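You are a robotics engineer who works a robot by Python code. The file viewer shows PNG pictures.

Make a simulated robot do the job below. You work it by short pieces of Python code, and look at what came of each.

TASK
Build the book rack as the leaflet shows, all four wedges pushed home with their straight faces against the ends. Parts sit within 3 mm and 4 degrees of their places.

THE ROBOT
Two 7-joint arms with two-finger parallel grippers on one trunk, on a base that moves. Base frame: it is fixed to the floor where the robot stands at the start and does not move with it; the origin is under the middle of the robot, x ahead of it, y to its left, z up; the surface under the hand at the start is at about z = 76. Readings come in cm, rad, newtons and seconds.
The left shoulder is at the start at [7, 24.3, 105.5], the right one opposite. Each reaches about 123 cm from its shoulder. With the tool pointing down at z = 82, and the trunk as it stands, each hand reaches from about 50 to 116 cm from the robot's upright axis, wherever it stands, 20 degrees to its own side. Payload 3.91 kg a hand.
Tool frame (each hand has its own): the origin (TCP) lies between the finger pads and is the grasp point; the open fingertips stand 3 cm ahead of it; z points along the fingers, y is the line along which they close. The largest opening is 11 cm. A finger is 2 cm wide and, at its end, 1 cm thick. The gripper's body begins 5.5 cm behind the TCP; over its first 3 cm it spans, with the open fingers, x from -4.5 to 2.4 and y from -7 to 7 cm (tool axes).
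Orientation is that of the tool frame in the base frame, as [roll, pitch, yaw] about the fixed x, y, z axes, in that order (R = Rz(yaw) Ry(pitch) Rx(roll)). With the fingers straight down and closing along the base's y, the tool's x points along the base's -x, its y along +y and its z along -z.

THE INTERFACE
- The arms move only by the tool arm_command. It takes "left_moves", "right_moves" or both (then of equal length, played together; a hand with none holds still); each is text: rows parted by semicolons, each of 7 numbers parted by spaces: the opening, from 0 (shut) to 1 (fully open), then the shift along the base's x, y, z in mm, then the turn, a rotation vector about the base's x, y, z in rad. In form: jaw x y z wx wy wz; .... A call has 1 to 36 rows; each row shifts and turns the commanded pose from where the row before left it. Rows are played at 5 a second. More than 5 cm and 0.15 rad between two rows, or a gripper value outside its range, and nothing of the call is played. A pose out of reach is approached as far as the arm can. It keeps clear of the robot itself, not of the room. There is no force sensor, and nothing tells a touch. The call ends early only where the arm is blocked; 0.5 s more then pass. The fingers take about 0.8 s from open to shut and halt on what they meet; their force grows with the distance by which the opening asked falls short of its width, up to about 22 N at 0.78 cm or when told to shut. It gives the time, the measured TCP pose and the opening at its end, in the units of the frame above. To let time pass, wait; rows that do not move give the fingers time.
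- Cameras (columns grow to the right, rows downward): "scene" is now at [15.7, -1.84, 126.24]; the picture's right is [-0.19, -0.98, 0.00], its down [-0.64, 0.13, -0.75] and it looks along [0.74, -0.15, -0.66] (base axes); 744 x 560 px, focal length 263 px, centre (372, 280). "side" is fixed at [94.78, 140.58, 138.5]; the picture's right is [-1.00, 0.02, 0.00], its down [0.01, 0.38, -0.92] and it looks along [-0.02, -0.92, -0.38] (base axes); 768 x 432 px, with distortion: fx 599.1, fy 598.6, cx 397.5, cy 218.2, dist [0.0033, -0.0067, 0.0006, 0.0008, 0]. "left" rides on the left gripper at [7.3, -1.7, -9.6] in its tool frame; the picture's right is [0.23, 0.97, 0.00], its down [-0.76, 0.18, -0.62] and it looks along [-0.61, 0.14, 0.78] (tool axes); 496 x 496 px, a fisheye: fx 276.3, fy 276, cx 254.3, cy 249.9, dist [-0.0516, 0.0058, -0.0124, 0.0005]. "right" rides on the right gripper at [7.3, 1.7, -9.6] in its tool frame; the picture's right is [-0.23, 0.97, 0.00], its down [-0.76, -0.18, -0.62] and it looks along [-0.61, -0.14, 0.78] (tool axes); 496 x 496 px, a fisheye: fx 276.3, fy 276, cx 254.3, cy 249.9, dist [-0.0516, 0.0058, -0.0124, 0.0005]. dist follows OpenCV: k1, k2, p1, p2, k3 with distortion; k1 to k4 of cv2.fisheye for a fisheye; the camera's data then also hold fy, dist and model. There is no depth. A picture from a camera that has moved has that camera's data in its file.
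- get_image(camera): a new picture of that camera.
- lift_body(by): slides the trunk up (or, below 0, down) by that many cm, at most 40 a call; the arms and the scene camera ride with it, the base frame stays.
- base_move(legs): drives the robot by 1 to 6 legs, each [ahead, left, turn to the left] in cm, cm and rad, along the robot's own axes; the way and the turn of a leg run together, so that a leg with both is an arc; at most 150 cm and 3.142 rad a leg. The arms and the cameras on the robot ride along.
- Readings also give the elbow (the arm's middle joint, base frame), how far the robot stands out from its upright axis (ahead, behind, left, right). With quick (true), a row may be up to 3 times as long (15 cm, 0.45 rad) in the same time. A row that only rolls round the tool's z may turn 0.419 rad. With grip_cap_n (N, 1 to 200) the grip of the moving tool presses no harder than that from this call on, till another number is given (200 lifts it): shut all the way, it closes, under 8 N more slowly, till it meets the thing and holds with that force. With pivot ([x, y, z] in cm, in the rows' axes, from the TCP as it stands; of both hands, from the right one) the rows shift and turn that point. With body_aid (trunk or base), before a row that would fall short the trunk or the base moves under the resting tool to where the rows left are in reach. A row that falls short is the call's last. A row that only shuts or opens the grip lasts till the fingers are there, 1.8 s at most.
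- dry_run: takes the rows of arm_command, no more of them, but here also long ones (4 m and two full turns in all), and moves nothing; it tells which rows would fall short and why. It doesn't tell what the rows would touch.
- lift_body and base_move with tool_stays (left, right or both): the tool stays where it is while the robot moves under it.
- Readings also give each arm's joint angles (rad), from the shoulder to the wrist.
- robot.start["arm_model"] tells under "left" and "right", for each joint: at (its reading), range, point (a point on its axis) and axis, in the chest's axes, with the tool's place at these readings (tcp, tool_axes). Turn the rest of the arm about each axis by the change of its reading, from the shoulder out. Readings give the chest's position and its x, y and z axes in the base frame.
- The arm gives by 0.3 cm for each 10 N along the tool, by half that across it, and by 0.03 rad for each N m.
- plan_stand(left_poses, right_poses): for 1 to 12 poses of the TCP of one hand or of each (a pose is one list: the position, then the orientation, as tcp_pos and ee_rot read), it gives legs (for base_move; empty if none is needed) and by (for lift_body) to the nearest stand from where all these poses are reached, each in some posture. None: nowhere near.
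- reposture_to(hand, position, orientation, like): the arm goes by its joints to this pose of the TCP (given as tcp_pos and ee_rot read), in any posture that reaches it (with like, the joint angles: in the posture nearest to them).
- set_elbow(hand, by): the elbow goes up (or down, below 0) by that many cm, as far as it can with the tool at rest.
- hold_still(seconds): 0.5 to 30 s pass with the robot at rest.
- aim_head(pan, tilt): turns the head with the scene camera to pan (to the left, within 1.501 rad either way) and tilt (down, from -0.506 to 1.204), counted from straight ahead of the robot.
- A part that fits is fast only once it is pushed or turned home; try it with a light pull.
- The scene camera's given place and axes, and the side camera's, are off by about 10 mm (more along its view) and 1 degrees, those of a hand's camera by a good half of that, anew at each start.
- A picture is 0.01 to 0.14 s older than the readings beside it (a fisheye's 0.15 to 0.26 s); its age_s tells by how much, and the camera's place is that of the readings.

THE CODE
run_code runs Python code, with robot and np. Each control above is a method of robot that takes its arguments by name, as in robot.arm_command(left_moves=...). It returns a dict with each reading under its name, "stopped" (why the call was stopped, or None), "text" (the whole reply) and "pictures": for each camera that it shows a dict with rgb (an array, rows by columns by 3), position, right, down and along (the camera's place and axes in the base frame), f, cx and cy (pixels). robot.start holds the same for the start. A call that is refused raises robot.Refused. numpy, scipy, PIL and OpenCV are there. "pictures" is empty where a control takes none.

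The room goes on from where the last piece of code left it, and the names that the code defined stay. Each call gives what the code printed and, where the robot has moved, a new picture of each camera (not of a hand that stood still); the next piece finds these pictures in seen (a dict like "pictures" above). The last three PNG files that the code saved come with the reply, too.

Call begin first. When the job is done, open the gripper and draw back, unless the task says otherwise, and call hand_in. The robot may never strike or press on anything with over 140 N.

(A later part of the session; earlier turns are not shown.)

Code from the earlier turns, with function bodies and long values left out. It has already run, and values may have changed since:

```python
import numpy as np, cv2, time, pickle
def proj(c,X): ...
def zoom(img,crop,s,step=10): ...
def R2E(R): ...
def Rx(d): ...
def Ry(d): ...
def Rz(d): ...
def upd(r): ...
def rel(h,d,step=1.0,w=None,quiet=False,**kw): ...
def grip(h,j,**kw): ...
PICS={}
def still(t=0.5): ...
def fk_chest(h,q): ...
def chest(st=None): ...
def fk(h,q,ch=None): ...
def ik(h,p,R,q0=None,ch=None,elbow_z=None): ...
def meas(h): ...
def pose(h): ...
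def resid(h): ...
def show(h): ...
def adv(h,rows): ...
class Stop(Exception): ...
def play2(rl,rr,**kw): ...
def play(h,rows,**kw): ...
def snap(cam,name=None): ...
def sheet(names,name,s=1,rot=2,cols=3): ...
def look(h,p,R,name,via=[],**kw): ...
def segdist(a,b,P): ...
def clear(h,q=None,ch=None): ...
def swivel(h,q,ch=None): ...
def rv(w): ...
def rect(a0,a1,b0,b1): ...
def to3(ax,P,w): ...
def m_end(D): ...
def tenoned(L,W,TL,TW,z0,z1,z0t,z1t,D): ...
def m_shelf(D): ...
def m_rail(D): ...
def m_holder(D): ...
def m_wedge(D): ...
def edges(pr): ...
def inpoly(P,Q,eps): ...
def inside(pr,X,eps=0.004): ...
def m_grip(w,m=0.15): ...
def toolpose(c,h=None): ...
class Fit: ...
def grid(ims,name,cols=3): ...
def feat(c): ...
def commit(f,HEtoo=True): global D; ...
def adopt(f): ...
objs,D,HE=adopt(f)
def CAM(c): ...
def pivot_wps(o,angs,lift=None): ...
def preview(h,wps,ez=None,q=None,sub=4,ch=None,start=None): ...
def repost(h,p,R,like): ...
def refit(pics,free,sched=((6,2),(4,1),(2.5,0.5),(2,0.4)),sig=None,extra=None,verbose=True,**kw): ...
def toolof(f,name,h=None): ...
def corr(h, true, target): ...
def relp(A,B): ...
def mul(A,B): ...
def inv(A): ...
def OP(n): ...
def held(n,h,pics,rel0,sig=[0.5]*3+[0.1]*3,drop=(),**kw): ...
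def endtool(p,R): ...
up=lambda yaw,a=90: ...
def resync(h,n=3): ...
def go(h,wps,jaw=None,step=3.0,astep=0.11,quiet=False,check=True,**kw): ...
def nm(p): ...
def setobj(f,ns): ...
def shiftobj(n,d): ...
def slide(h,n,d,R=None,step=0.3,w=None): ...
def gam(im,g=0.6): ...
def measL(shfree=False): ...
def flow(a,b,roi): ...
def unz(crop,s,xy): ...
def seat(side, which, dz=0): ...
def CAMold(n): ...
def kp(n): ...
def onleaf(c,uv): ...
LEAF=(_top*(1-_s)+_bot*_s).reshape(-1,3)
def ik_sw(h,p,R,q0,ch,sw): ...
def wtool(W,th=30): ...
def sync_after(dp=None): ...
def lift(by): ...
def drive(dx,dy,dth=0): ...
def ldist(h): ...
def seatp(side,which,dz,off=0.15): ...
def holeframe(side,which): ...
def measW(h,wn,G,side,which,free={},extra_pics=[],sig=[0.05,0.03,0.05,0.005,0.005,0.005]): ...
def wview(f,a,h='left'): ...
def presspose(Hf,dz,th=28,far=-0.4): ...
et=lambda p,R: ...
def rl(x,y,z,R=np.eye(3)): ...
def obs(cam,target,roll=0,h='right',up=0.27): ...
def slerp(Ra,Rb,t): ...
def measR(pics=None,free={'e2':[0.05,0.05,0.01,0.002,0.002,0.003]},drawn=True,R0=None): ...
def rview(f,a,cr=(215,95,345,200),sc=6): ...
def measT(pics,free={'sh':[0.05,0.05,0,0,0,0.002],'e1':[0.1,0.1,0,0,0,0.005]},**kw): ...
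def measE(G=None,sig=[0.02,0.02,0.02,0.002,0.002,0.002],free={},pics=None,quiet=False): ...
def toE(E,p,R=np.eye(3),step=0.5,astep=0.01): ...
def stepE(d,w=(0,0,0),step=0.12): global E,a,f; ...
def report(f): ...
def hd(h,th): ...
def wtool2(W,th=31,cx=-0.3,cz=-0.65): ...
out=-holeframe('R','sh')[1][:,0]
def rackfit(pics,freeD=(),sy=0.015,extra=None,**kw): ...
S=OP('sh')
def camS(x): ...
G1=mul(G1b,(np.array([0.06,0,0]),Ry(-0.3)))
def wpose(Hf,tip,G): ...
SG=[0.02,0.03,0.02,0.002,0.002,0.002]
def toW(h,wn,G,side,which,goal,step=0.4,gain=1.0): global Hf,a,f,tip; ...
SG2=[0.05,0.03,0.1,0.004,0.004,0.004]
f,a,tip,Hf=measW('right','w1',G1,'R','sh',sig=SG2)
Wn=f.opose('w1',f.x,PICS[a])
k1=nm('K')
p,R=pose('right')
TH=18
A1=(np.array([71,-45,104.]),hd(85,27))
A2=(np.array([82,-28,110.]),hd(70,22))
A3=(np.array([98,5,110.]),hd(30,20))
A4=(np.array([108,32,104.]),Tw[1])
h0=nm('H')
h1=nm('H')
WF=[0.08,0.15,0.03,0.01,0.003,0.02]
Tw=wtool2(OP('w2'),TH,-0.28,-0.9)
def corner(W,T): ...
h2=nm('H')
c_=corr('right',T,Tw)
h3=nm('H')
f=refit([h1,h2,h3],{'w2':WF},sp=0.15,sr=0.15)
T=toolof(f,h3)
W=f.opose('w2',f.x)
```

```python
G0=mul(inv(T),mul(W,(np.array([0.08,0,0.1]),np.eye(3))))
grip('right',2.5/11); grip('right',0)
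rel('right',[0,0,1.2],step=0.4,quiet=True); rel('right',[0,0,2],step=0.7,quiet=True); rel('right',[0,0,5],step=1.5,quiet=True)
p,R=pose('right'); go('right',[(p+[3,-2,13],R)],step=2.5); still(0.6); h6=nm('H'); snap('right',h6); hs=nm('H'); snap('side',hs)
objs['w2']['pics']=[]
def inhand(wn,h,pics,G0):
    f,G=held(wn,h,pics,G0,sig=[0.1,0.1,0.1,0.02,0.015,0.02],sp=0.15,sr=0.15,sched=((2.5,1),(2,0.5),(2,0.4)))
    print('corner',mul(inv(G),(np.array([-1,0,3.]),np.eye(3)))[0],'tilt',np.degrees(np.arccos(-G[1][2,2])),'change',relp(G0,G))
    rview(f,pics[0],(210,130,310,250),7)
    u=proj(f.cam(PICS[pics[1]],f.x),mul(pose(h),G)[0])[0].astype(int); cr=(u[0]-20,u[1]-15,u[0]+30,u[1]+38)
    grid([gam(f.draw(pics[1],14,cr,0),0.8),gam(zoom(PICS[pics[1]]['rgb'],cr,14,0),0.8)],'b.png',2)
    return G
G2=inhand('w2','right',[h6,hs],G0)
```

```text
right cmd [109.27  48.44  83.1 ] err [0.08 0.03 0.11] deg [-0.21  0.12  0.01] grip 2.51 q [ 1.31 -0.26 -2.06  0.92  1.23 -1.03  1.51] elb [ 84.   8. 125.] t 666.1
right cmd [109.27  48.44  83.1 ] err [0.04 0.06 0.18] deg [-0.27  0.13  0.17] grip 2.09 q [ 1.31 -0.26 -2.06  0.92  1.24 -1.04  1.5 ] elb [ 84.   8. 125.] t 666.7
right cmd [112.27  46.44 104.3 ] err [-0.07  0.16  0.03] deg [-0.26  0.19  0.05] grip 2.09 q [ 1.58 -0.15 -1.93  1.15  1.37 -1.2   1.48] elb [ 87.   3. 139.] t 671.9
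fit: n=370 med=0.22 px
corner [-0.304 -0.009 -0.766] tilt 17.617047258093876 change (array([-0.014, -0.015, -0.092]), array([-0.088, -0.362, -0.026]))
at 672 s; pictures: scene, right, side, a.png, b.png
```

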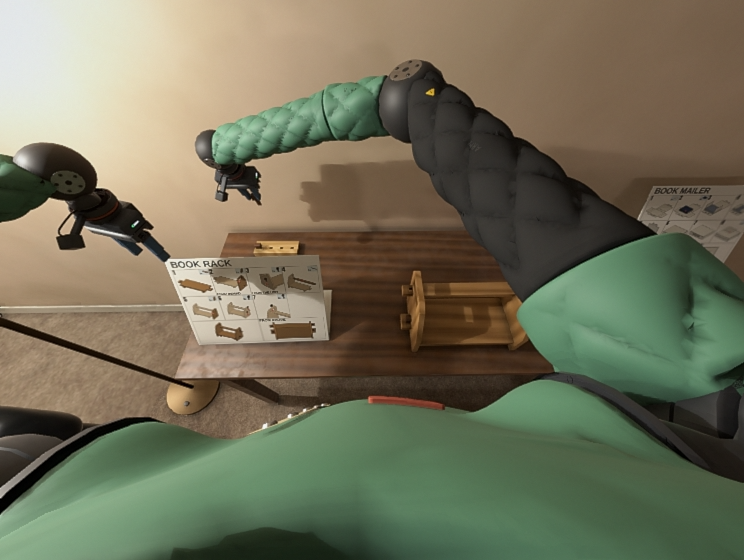

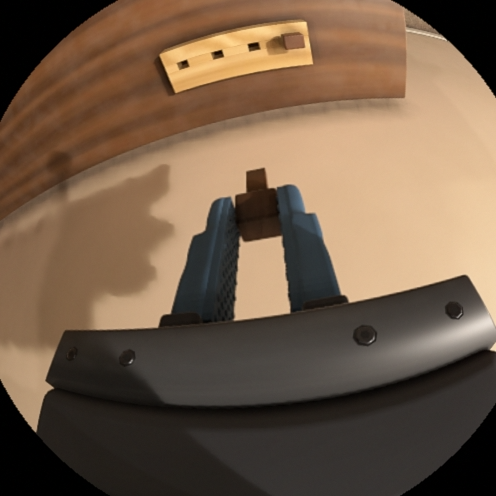

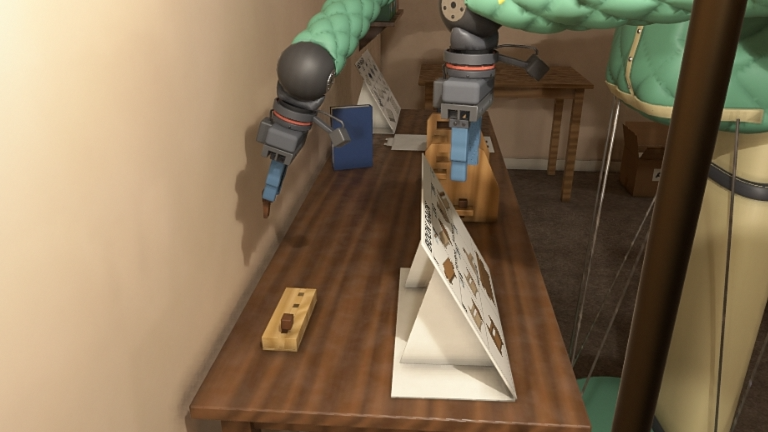

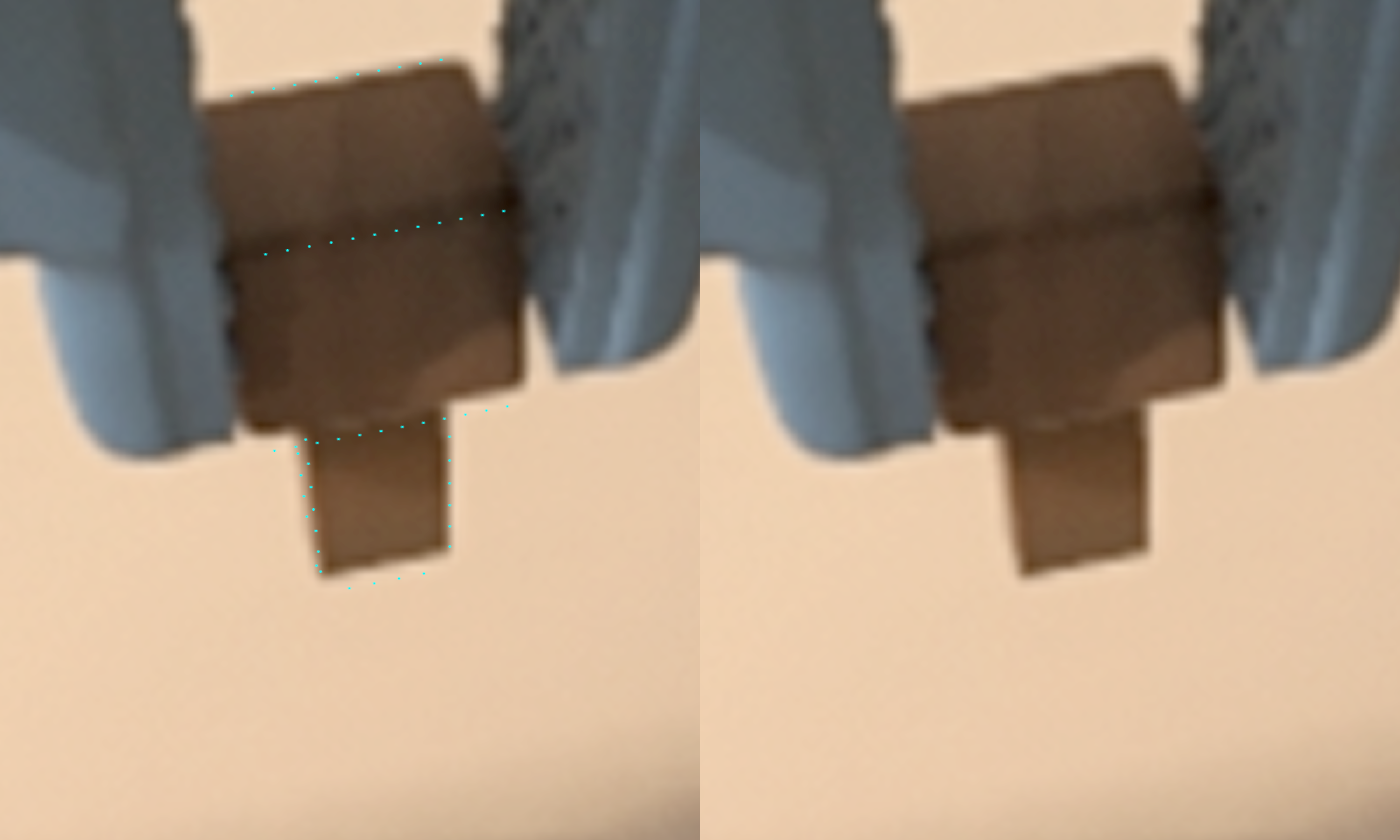

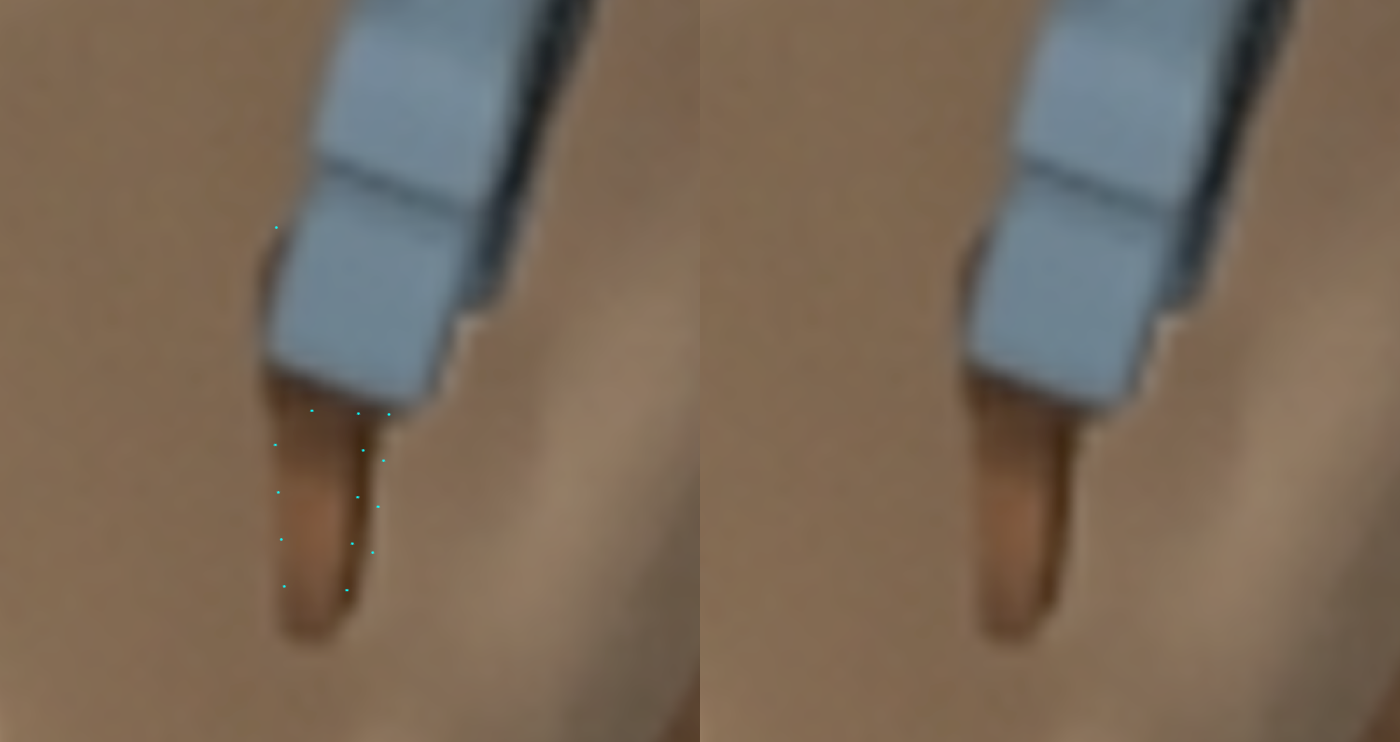

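```python
G2=mul(G2,(np.array([0.06,0,0.11]),np.eye(3)))
Hf=holeframe('R','ra')
A4=(np.array([107,28,108.]),hd(0,19)); A3=(np.array([98,5,111.]),hd(30,19)); A2=(np.array([83,-27,111.]),hd(70,18)); A1=(np.array([77,-41,107.]),hd(85,18))
go('right',[A4,A3,A2,A1],step=3); print(clear('right'))
go('right',[wpose(Hf,(-2.5,0,5),G2)],step=2,quiet=True)
go('right',[wpose(Hf,(-1.0,0,1.5),G2)],step=1.2)
f,a,tip,Hf=measW('right','w2',G2,'R','ra',sig=SG,free={'ra':[0.05,0.05,0.03,0.001,0.002,0.001],'e1':[0.03,0.03,0,0.002,0.001,0.001]}); report(f)
toW('right','w2',G2,'R','ra',(-0.5,0,0.8))
toW('right','w2',G2,'R','ra',(-0.27,0,0.35),gain=0.85)
wview(f,a,'right')
```

```text
right cmd [ 77. -41. 107.] err [ 0.05  0.01 -0.19] deg [0.29 0.17 0.18] grip 2.09 q [ 1.85  1.73 -2.12  2.1   1.69 -1.22 -1.17] elb [ 30. -62. 136.] t 681.5
{'leaf': (np.float64(69.3), np.float64(58.5)), 'book': (np.float64(28.3), np.float64(13.5))}
right cmd [ 77.26 -37.97  98.25] err [-0.03  0.11  0.03] deg [ 0.1  -0.01 -0.13] grip 2.09 q [ 1.68  1.62 -2.16  2.08  1.62 -1.   -1.13] elb [ 35. -63. 138.] t 684.4
tip in hole frame [-1.067 -0.046  1.509] head underside 4.71 rot [ 0.  -0.1 -0.2] in-hand shift [ 0.01 -0.    0.01]
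shelf [ 72.71 -17.72  75.98] yaw -4.75
  e2 [ 0.49 15.84  0.  ] [-0.02 -0.02 -0.01]
  e1 [  0.46 -15.82  -0.01] [ 0.01 -0.02 -0.01]
  ra [ 6.16  0.03 13.18] [-0.01 -0.    0.05]
tip in hole frame [-0.433 -0.138  0.853] head underside 4.05 rot [ 0.  -0.1 -0.1] in-hand shift [ 0.01 -0.    0.01]
tip in hole frame [-0.389 -0.07   0.387] head underside 3.59 rot [-0.  -0.1 -0.1] in-hand shift [ 0.01 -0.    0.01]
at 688 s; pictures: scene, right, side, a.png
```

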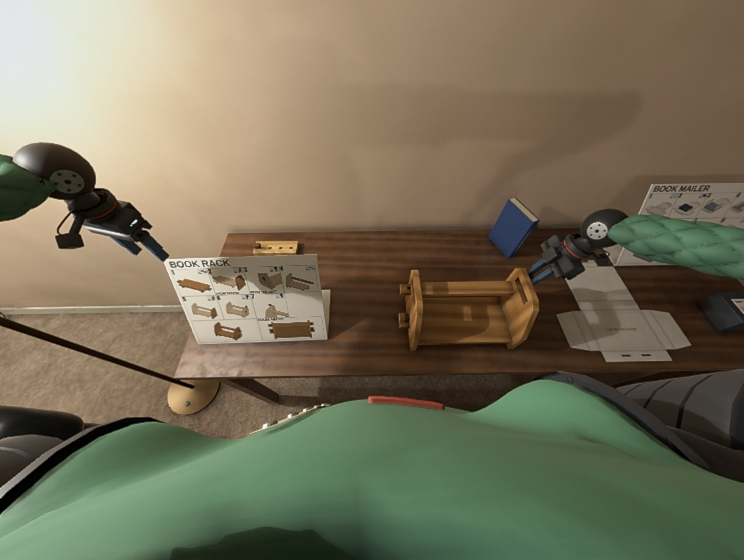

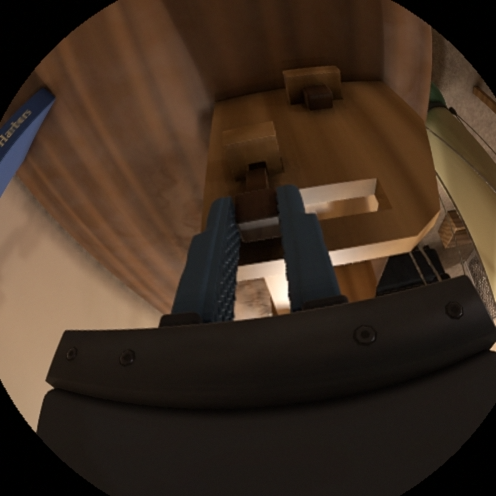

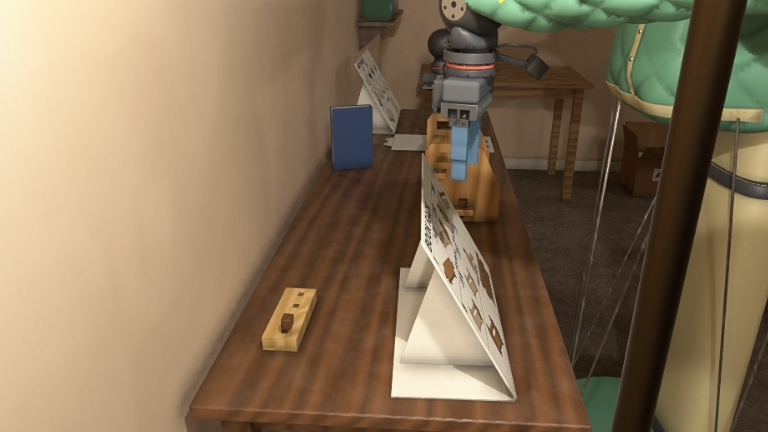

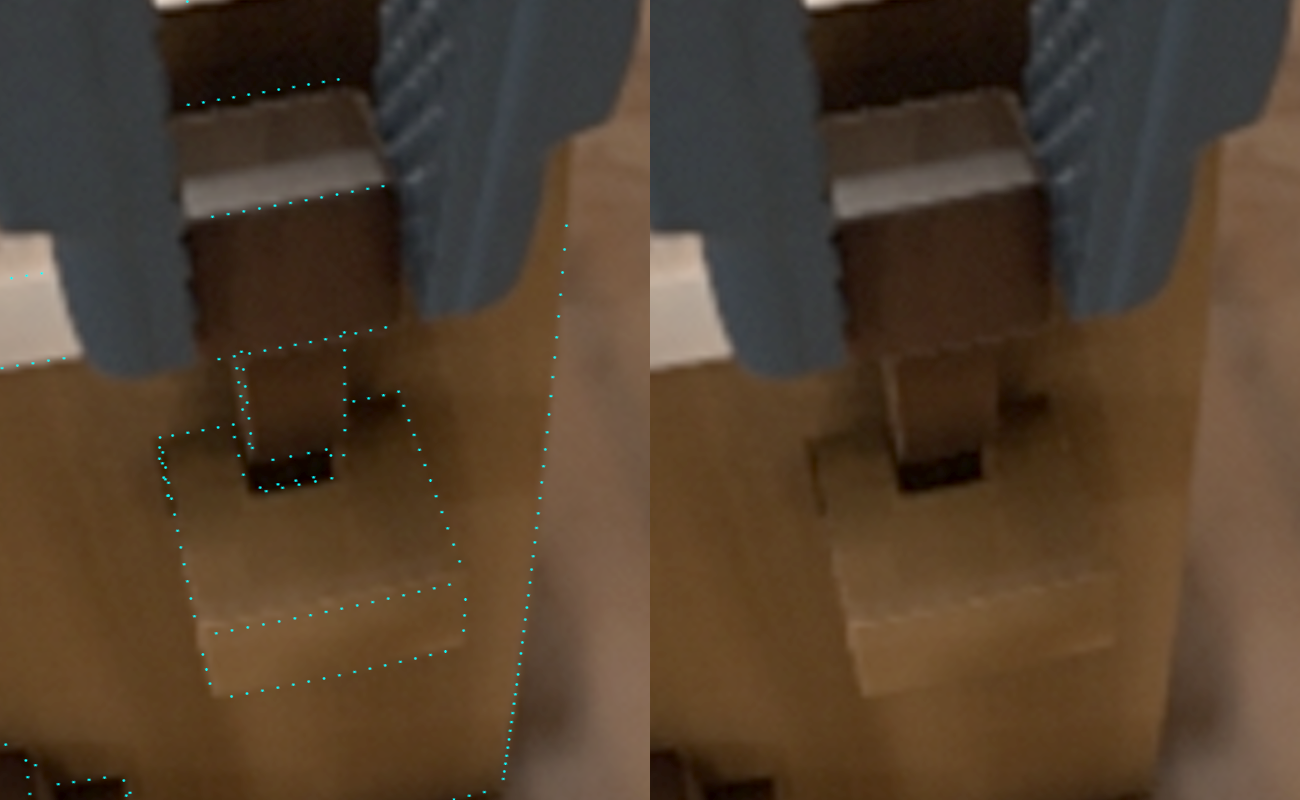

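```python
toW('right','w2',G2,'R','ra',(-0.28,0,0.15),step=0.2)
if abs(tip[1])>0.05: toW('right','w2',G2,'R','ra',(-0.28,0,0.08),step=0.2,gain=0.7)
if abs(tip[1])<0.06:
    toW('right','w2',G2,'R','ra',(-0.25,tip[1]*0.5,-0.5),step=0.2)
    if tip[2]<-0.35:
        toW('right','w2',G2,'R','ra',(-0.16,tip[1]*0.5,-1.3),step=0.25)
        toW('right','w2',G2,'R','ra',(-0.1,tip[1]*0.5,-2.2),step=0.25)
show('right'); wview(f,a,'right')
```

```text
tip in hole frame [-0.288  0.005  0.206] head underside 3.41 rot [ 0.  -0.1 -0.2] in-hand shift [-0.   -0.01 -0.  ]
tip in hole frame [-0.278 -0.073 -0.541] head underside 2.66 rot [ 0.  -0.1 -0.1] in-hand shift [ 0.01 -0.01  0.01]
tip in hole frame [-0.029  0.11  -1.424] head underside 1.78 rot [-0.  -0.1 -0.2] in-hand shift [-0.01 -0.01 -0.01]
tip in hole frame [-0.119  0.028 -2.117] head underside 1.08 rot [ 0.  -0.1 -0.2] in-hand shift [-0. -0. -0.]
right cmd [ 77.12 -37.06  94.63] err [0.17 0.01 0.15] deg [ 0.1  -0.01 -0.13] grip 2.09 q [ 1.62  1.57 -2.18  2.06  1.59 -0.91 -1.11] elb [ 38. -63. 138.] t 694.5
at 695 s; pictures: scene, right, side, a.png
```

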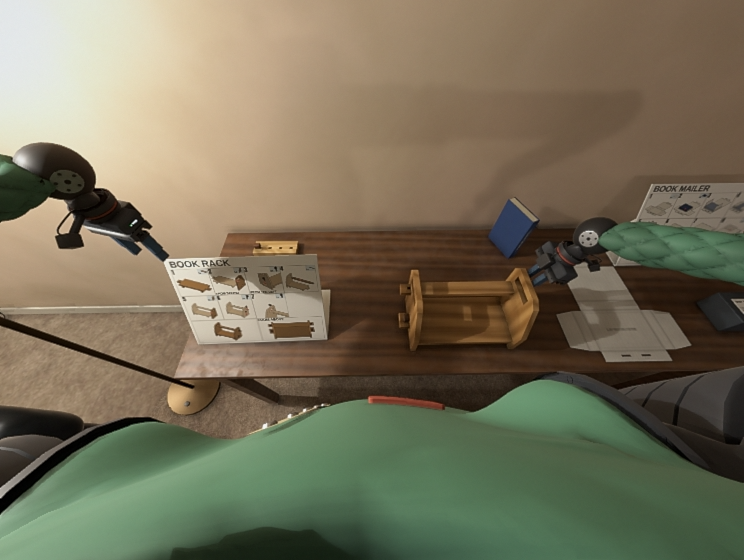

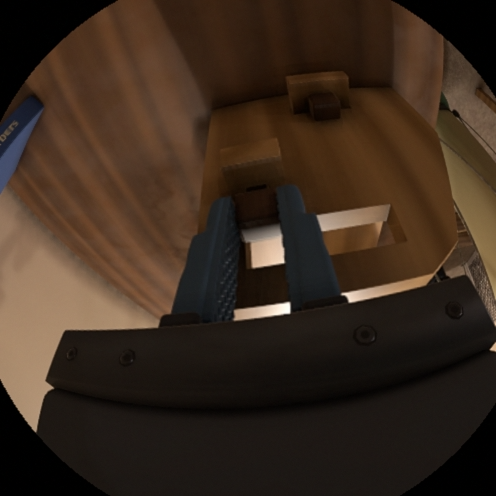

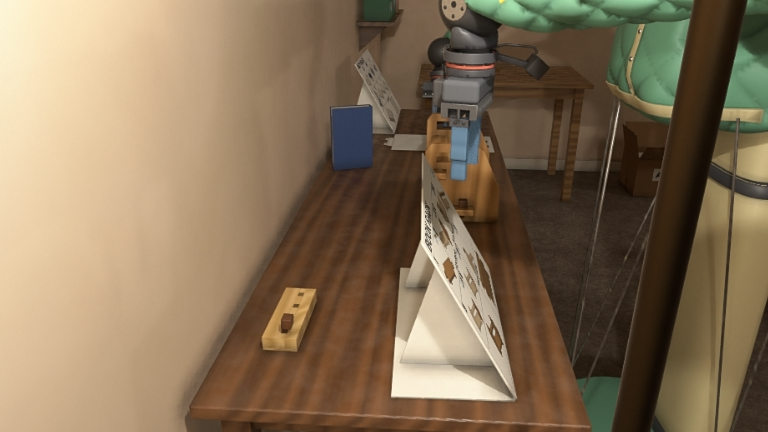

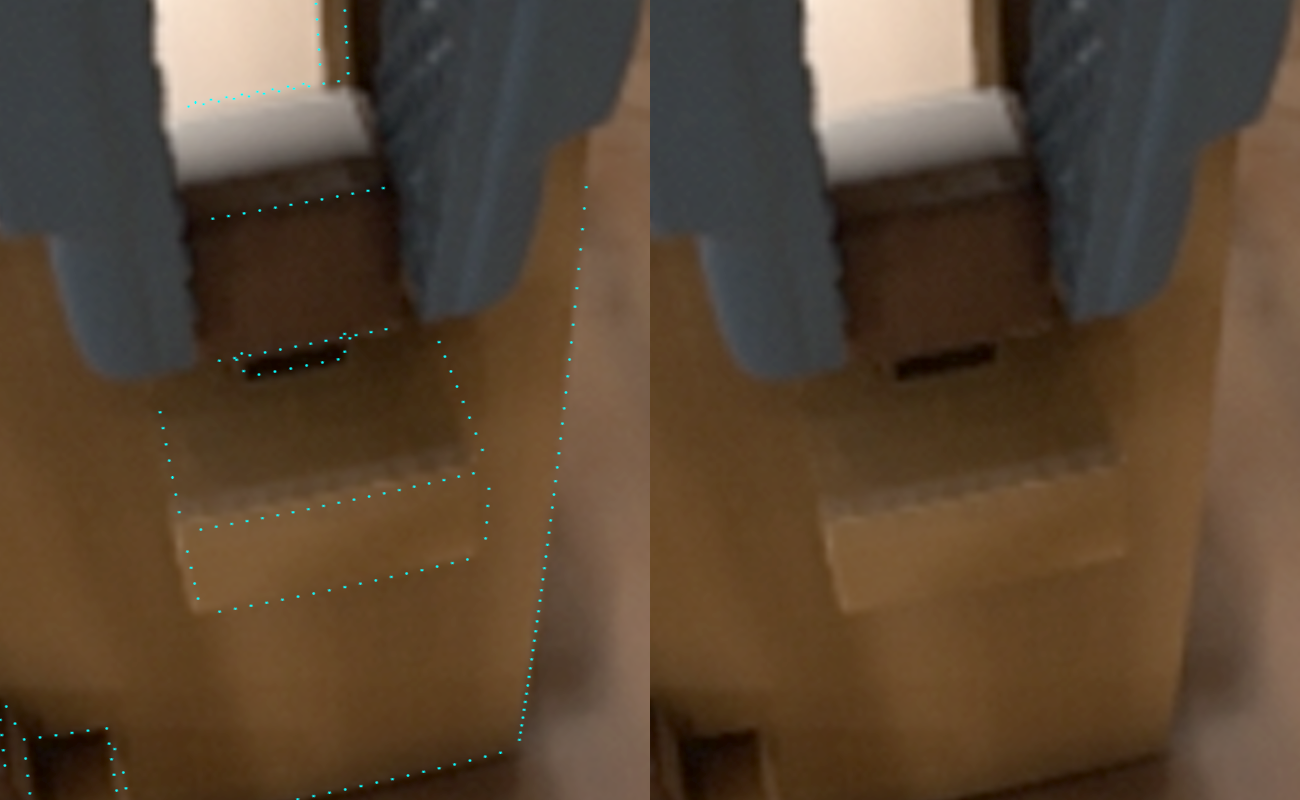

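```python
toW('right','w2',G2,'R','ra',(-0.08,0.02,-2.8),step=0.2); show('right')
toW('right','w2',G2,'R','ra',(-0.04,0.02,-3.2),step=0.15); show('right')
for dz in (0.25,0.3):
    rel('right',[0,0,-dz],step=0.1); f,a,tip,Hf=measW('right','w2',G2,'R','ra',sig=SG2)
wview(f,a,'right')
```

```text
tip in hole frame [-0.075 -0.015 -2.852] head underside 0.35 rot [ 0.1 -0.1 -0.2] in-hand shift [0.01 0.   0.01]
right cmd [ 77.13 -37.02  93.95] err [ 0.22 -0.08  0.01] deg [ 0.16  0.04 -0.22] grip 2.09 q [ 1.61  1.56 -2.19  2.05  1.59 -0.89 -1.11] elb [ 38. -63. 138.] t 696.5
tip in hole frame [-0.036  0.108 -3.112] head underside 0.09 rot [ 0.  -0.  -0.2] in-hand shift [0.01 0.   0.02]
right cmd [ 77.1  -36.98  93.6 ] err [ 0.05 -0.1   0.22] deg [ 0.04 -0.01 -0.13] grip 2.09 q [ 1.6   1.56 -2.19  2.05  1.59 -0.89 -1.11] elb [ 38. -62. 137.] t 697.9
right cmd [ 77.1  -36.98  93.35] err [ 0.05 -0.1   0.43] deg [ 0.04  0.04 -0.11] grip 2.09 q [ 1.6   1.56 -2.19  2.05  1.59 -0.89 -1.11] elb [ 38. -63. 138.] t 698.6
tip in hole frame [-0.04   0.101 -3.124] head underside 0.08 rot [ 0.1 -0.  -0.2] in-hand shift [0.01 0.   0.04]
right cmd [ 77.1  -36.98  93.05] err [0.09 0.   0.58] deg [ 0.09 -0.07 -0.14] grip 2.09 q [ 1.6   1.56 -2.19  2.05  1.59 -0.88 -1.12] elb [ 38. -63. 138.] t 700.0
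tip in hole frame [ 0.033  0.084 -3.13 ] head underside 0.07 rot [ 0.  -0.2 -0.1] in-hand shift [0.01 0.   0.07]
at 701 s; pictures: scene, right, side, a.png
```

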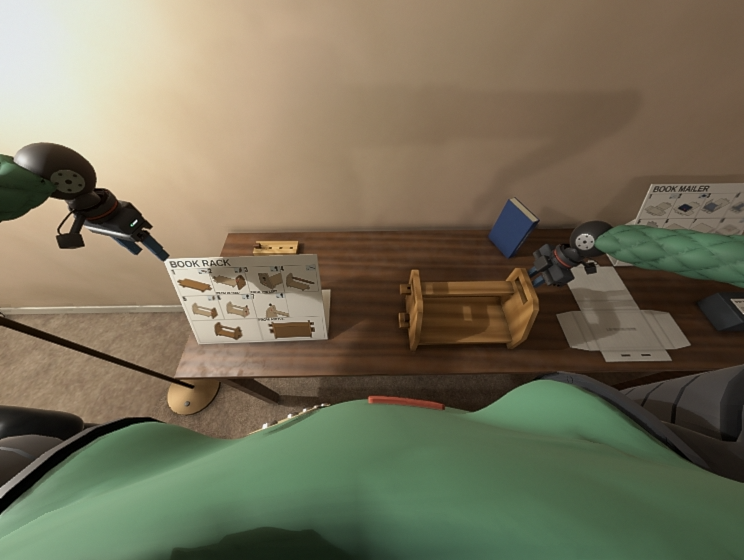

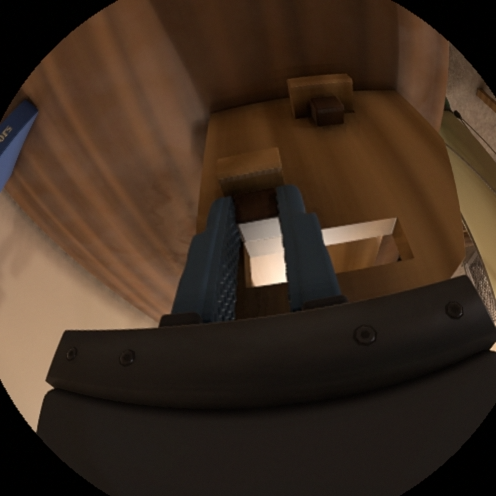

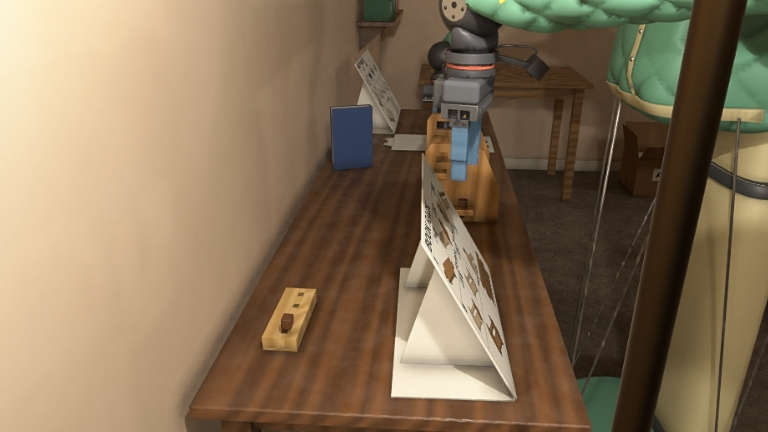

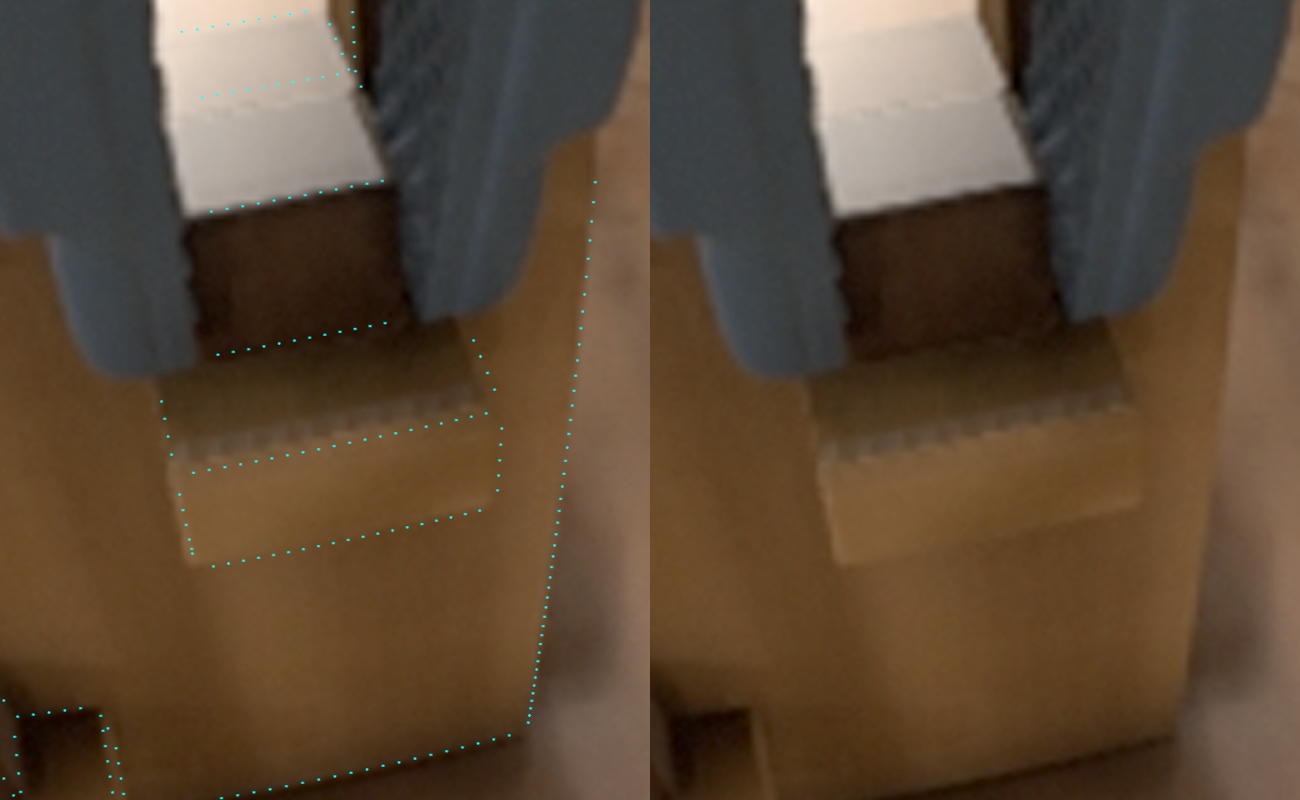

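```python
rel('right',[0,0,0.48],step=0.15); f,a,tip,Hf=measW('right','w2',G2,'R','ra',sig=SG2)
grip('right',2.6/11); grip('right',3.6/11)
rel('right',out*1.2+[0,0,0.9],step=0.5,quiet=True); rel('right',out*3+[0,0,1.5],step=1.2)
W_=seatp('R','ra',0,0.02); objs['w2'].update(p=W_[0],R=W_[1],pics=None)
still(0.6); k2=nm('K'); snap('right',k2)
p,R=pose('right')
O5=obs([3,-34,17],[3,-17,11]); print(relp(S,O5)[0]); preview('right',[O5])
rview(refit([k2],{},verbose=False,sp=0.15,sr=0.15),k2,(190,70,370,240),5)
```

```text
right cmd [ 77.1  -36.98  93.53] err [ 0.12 -0.07  0.14] deg [ 0.1  -0.01 -0.13] grip 2.09 q [ 1.6   1.56 -2.18  2.05  1.59 -0.89 -1.12] elb [ 38. -63. 138.] t 701.7
tip in hole frame [-0.006  0.066 -3.101] head underside 0.10 rot [ 0.1  0.  -0.1] in-hand shift [0.01 0.   0.07]
right cmd [ 77.1  -36.98  93.53] err [ 0.13 -0.15 -0.09] deg [ 0.1  -0.01 -0.13] grip 2.58 q [ 1.59  1.56 -2.18  2.05  1.59 -0.88 -1.12] elb [ 38. -63. 138.] t 703.2
right cmd [ 77.1  -36.98  93.53] err [ 0.13 -0.17 -0.12] deg [ 0.22  0.15 -0.13] grip 3.59 q [ 1.59  1.56 -2.18  2.05  1.59 -0.88 -1.12] elb [ 38. -63. 138.] t 703.8
right cmd [ 76.75 -41.17  95.93] err [ 0.22 -0.29 -0.16] deg [ 0.22  0.15 -0.13] grip 3.59 q [ 1.61  1.62 -2.13  2.01  1.65 -0.96 -1.22] elb [ 34. -63. 138.] t 706.4
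[  4.486 -22.649  17.334]
[ 75.3 -40.7  93.3] err 0.00 [ 1.51  1.57 -2.24  1.78  2.65 -0.94 -2.06] elb [ 37. -63. 137.] wr [ 74. -56. 104.] leaf 75.3 56.6 book 18.0 12.8
at 707 s; pictures: scene, right, side, a.png
```

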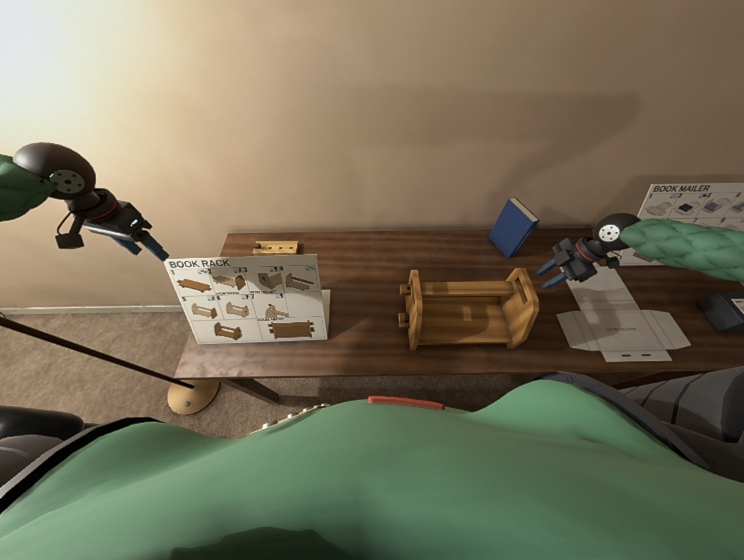

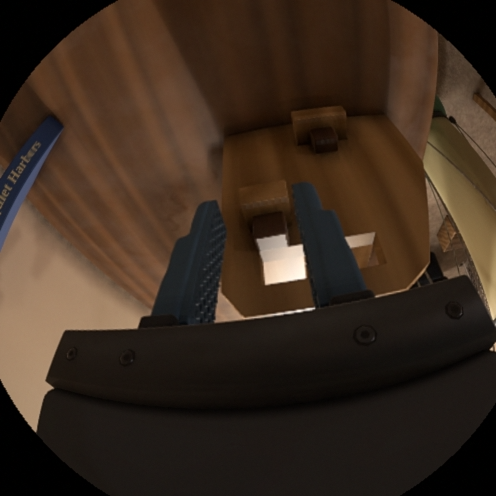

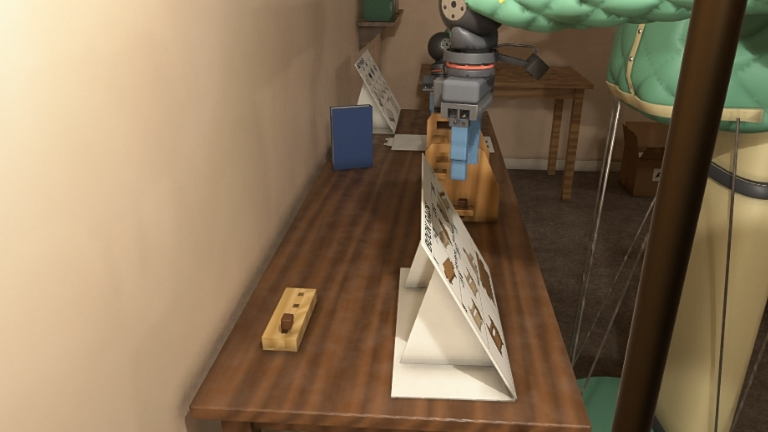

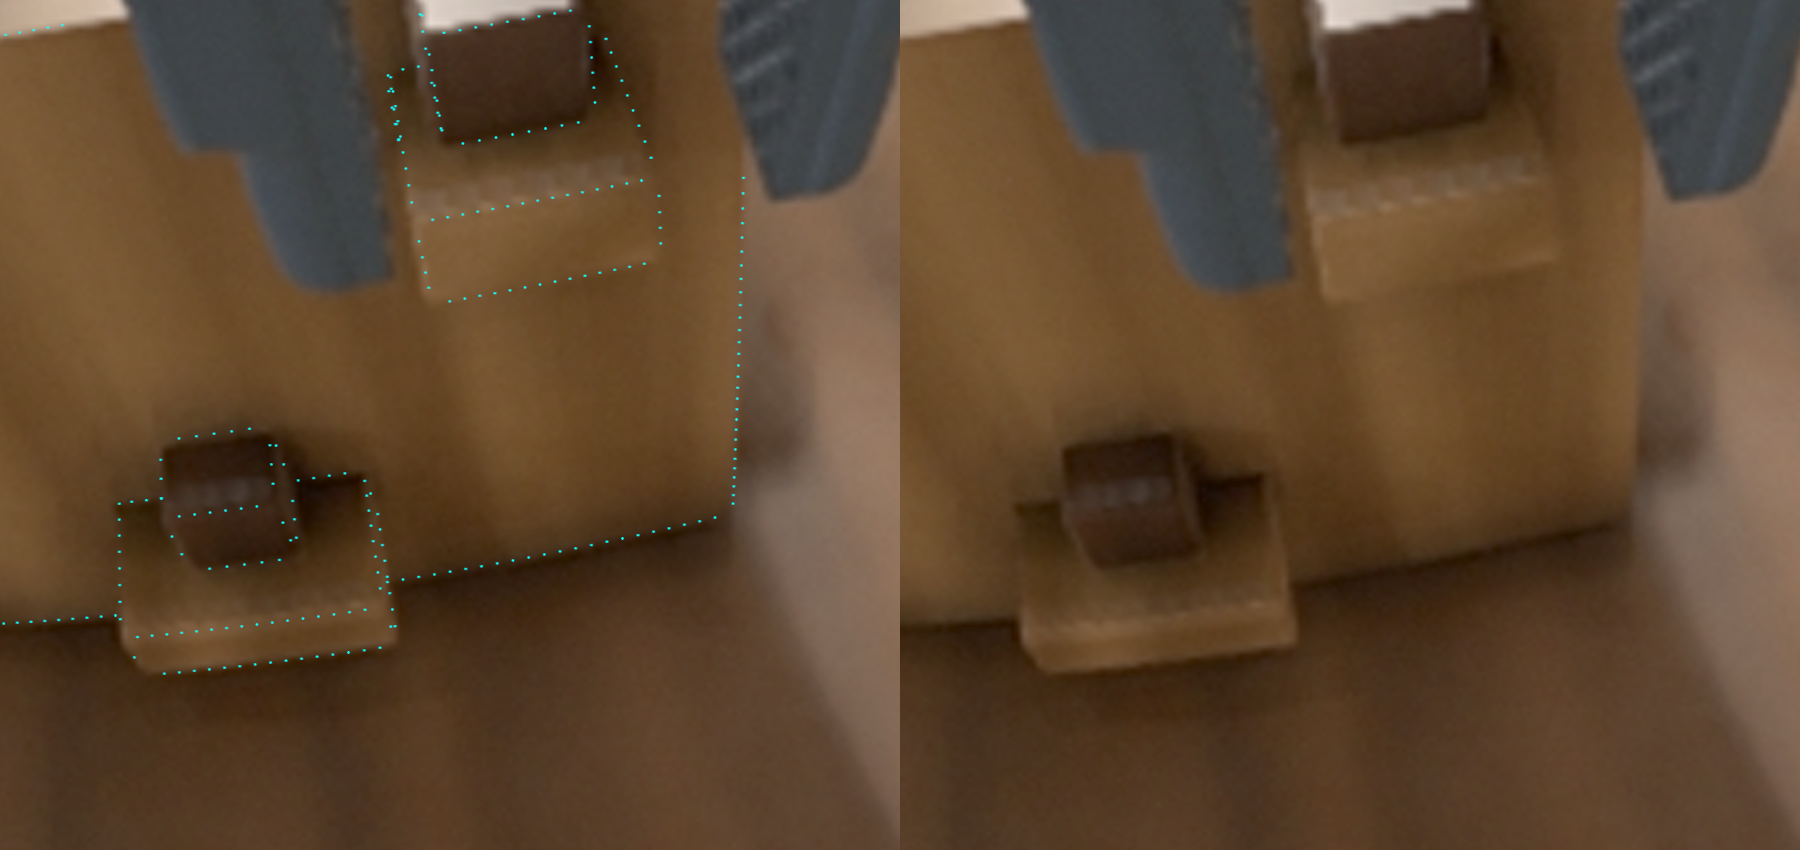

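```python
p,R=pose('right'); go('right',[(p+out*4+[-3,0,10],R)],step=2.5)
TH=18; Tw=wtool2(OP('w3'),TH,-0.28,-0.9); print(np.degrees(R2E(OP('w3')[1])),Tw[0])
p,R=pose('left')
B1=(np.array([100,58,112.]),hd(-10,10)); B2=(Tw[0]+[0,0,16],Tw[1]); B3=(Tw[0]+[0,0,4.5],Tw[1])
q=preview('left',[B1,B2,B3,Tw],start=(p,R),ez=138)
for sw in(10,20,40):
    q_,e_,pts=ik_sw('left',Tw[0],Tw[1],q,chest(),sw); print(sw,e_,segdist(pts[3],pts[5],LEAF),pts[3].round(0))
Ts=wtool2(seatp('L','ra',0),TH,-0.28,-0.9)
C1=(np.array([104,30,112.]),hd(-35,18)); C2=(np.array([88,10,112.]),hd(-80,18)); C3=(Ts[0]+[0,3,10],Ts[1])
preview('left',[B2,(B2[0]+[0,0,10],B2[1]),C1,C2,C3,Ts],q=q,start=Tw,ez=140)
```

```text
right cmd [ 73.42 -45.15 105.93] err [-0.06  0.12  0.11] deg [ 0.21  0.03 -0.17] grip 3.59 q [ 1.64  1.8  -1.95  2.09  1.71 -1.2  -1.28] elb [ 26. -62. 138.] t 708.7
[-1.211 -1.026 -6.842] [109.715  52.673  83.037]
[100.  58. 112.] err 0.00 [ 1.51  1.19 -1.67  1.92  1.4  -1.28  0.58] elb [ 57.  89. 138.] wr [ 97.  59. 131.] leaf 22.8 7.5 book 96.3 90.2
[109.7  52.7  99. ] err 0.00 [ 1.56  0.96 -2.    1.7   1.28 -0.87  0.76] elb [ 68.  82. 138.] wr [104.  54. 117.] leaf 14.1 12.2 book 87.9 84.0
[109.7  52.7  87.5] err 0.00 [ 1.58  0.81 -2.29  1.58  1.27 -0.6   0.88] elb [ 73.  77. 138.] wr [104.  54. 105.] leaf 7.2 8.7 book 86.2 83.6
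[109.7  52.7  83. ] err 0.00 [ 1.59  0.72 -2.43  1.51  1.28 -0.48  0.95] elb [ 76.  74. 138.] wr [104.  54. 101.] leaf 5.5 8.6 book 85.9 83.6
10 7.311064517132047e-06 6.663258654053081 [ 67.  80. 124.]
20 4.488589398404809e-06 8.482033337334203 [ 70.  79. 129.]
40 2.1391461844923558e-07 11.36720074797958 [ 76.  74. 138.]
[109.7  52.7  99. ] err 0.00 [ 1.63  0.94 -2.1   1.7   1.3  -0.83  0.78] elb [ 69.  81. 140.] wr [104.  54. 117.] leaf 14.4 12.2 book 87.9 84.0
[109.7  52.7 109. ] err 0.00 [ 1.61  1.02 -1.87  1.76  1.34 -1.03  0.71] elb [ 66.  84. 140.] wr [104.  54. 127.] leaf 21.8 16.3 book 90.6 84.5
[104.  30. 112.] err 0.00 [ 1.59  0.8  -1.79  1.91  1.35 -1.1   0.57] elb [ 75.  76. 140.] wr [ 99.  33. 130.] leaf 23.9 13.1 book 72.7 62.1
[ 88.  10. 112.] err 0.00 [ 1.59  0.54 -1.79  2.09  1.43 -1.07  0.17] elb [ 82.  65. 140.] wr [ 87.  16. 130.] leaf 22.4 10.0 book 57.6 42.6
[ 80.5   3.6 103.5] err 0.00 [ 1.6   0.36 -1.98  2.09  1.35 -0.89  0.12] elb [ 86.  56. 140.] wr [ 81.   9. 122.] leaf 17.3 13.1 book 49.3 36.9
[80.5  0.6 93.5] err 0.00 [ 1.61  0.19 -2.2   1.96  1.27 -0.67  0.23] elb [ 88.  47. 140.] wr [ 81.   6. 112.] leaf 11.7 12.7 book 42.9 33.9
at 709 s; pictures: scene, right, side
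```

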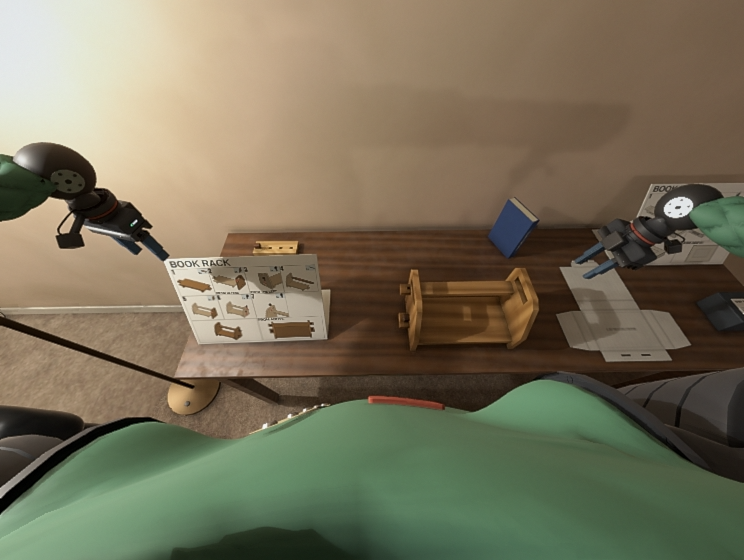

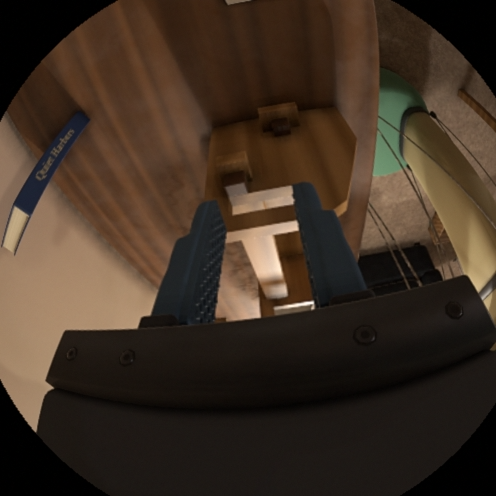

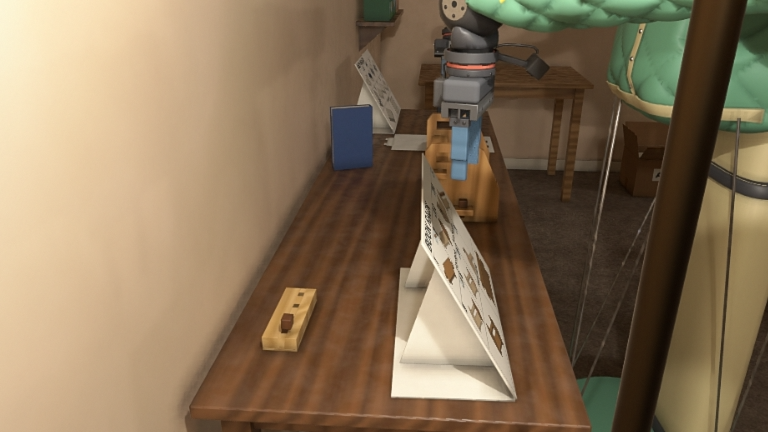

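```python
TH=12; grip('left',3.1/11)
W3=(OP('w3')[0],Rz(-6.2)@Rx(-0.6)@Ry(-1.1)); objs['w3']['R']=W3[1]
Tw=wtool2(W3,TH,-0.2,-1.05)
go('left',[B1,(Tw[0]+[0,0,16],Tw[1])],step=3); print(ldist('left'))
upd(robot.set_elbow(hand='left',by=8)); print(ldist('left'))
go('left',[(Tw[0]+[0,0,9],Tw[1])],step=2); print(ldist('left'))
still(0.5); h0=nm('H'); snap('left',h0)
if ldist('left')[0]>12:
    go('left',[(Tw[0]+[0,0,4.5],Tw[1])],step=2); print(ldist('left'))
still(0.6); h1=nm('H'); snap('left',h1)
f=refit([h0,h1],{'w3':WF},sp=0.15,sr=0.15); print(relp(OP('w3'),f.opose('w3',f.x)))
T=toolof(f,h1); print('true-cmd',T[0]-pose('left')[0])
rview(f,h1,(150,40,360,215),4)
```

```text
left cmd [ 83.  62. 114.] err [ 0.08 -0.02  0.24] deg [ 0.15  0.13 -0.03] grip 3.07 q [ 1.94  1.46 -2.1   2.22  1.5  -1.42  0.41] elb [ 44.  93. 141.] t 709.4
left cmd [110.06  52.59  99.07] err [ 0.14 -0.13  0.17] deg [-0.18  0.28 -0.21] grip 3.07 q [ 1.64  0.93 -2.08  1.68  1.4  -0.92  0.72] elb [ 70.  81. 141.] t 713.2
(np.float64(22.1), 21)
(np.float64(23.4), 37)
left cmd [110.06  52.59  92.07] err [ 0.17 -0.22  0.25] deg [-0.18  0.29 -0.21] grip 3.07 q [ 1.65  0.86 -2.23  1.62  1.42 -0.78  0.75] elb [ 72.  78. 139.] t 716.6
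(np.float64(17.8), 28)
left cmd [110.06  52.59  87.57] err [-0.03  0.07  0.04] deg [-0.18  0.29 -0.21] grip 3.07 q [ 1.53  0.84 -2.17  1.56  1.36 -0.76  0.75] elb [ 73.  78. 136.] t 718.1
(np.float64(14.3), 27)
fit: n=321 med=0.08 px
(array([ 0.005, -0.077, -0.004]), array([-0.071, -0.02 ,  0.088]))
true-cmd [-0.018  0.018 -0.074]
at 719 s; pictures: scene, left, side, a.png
```

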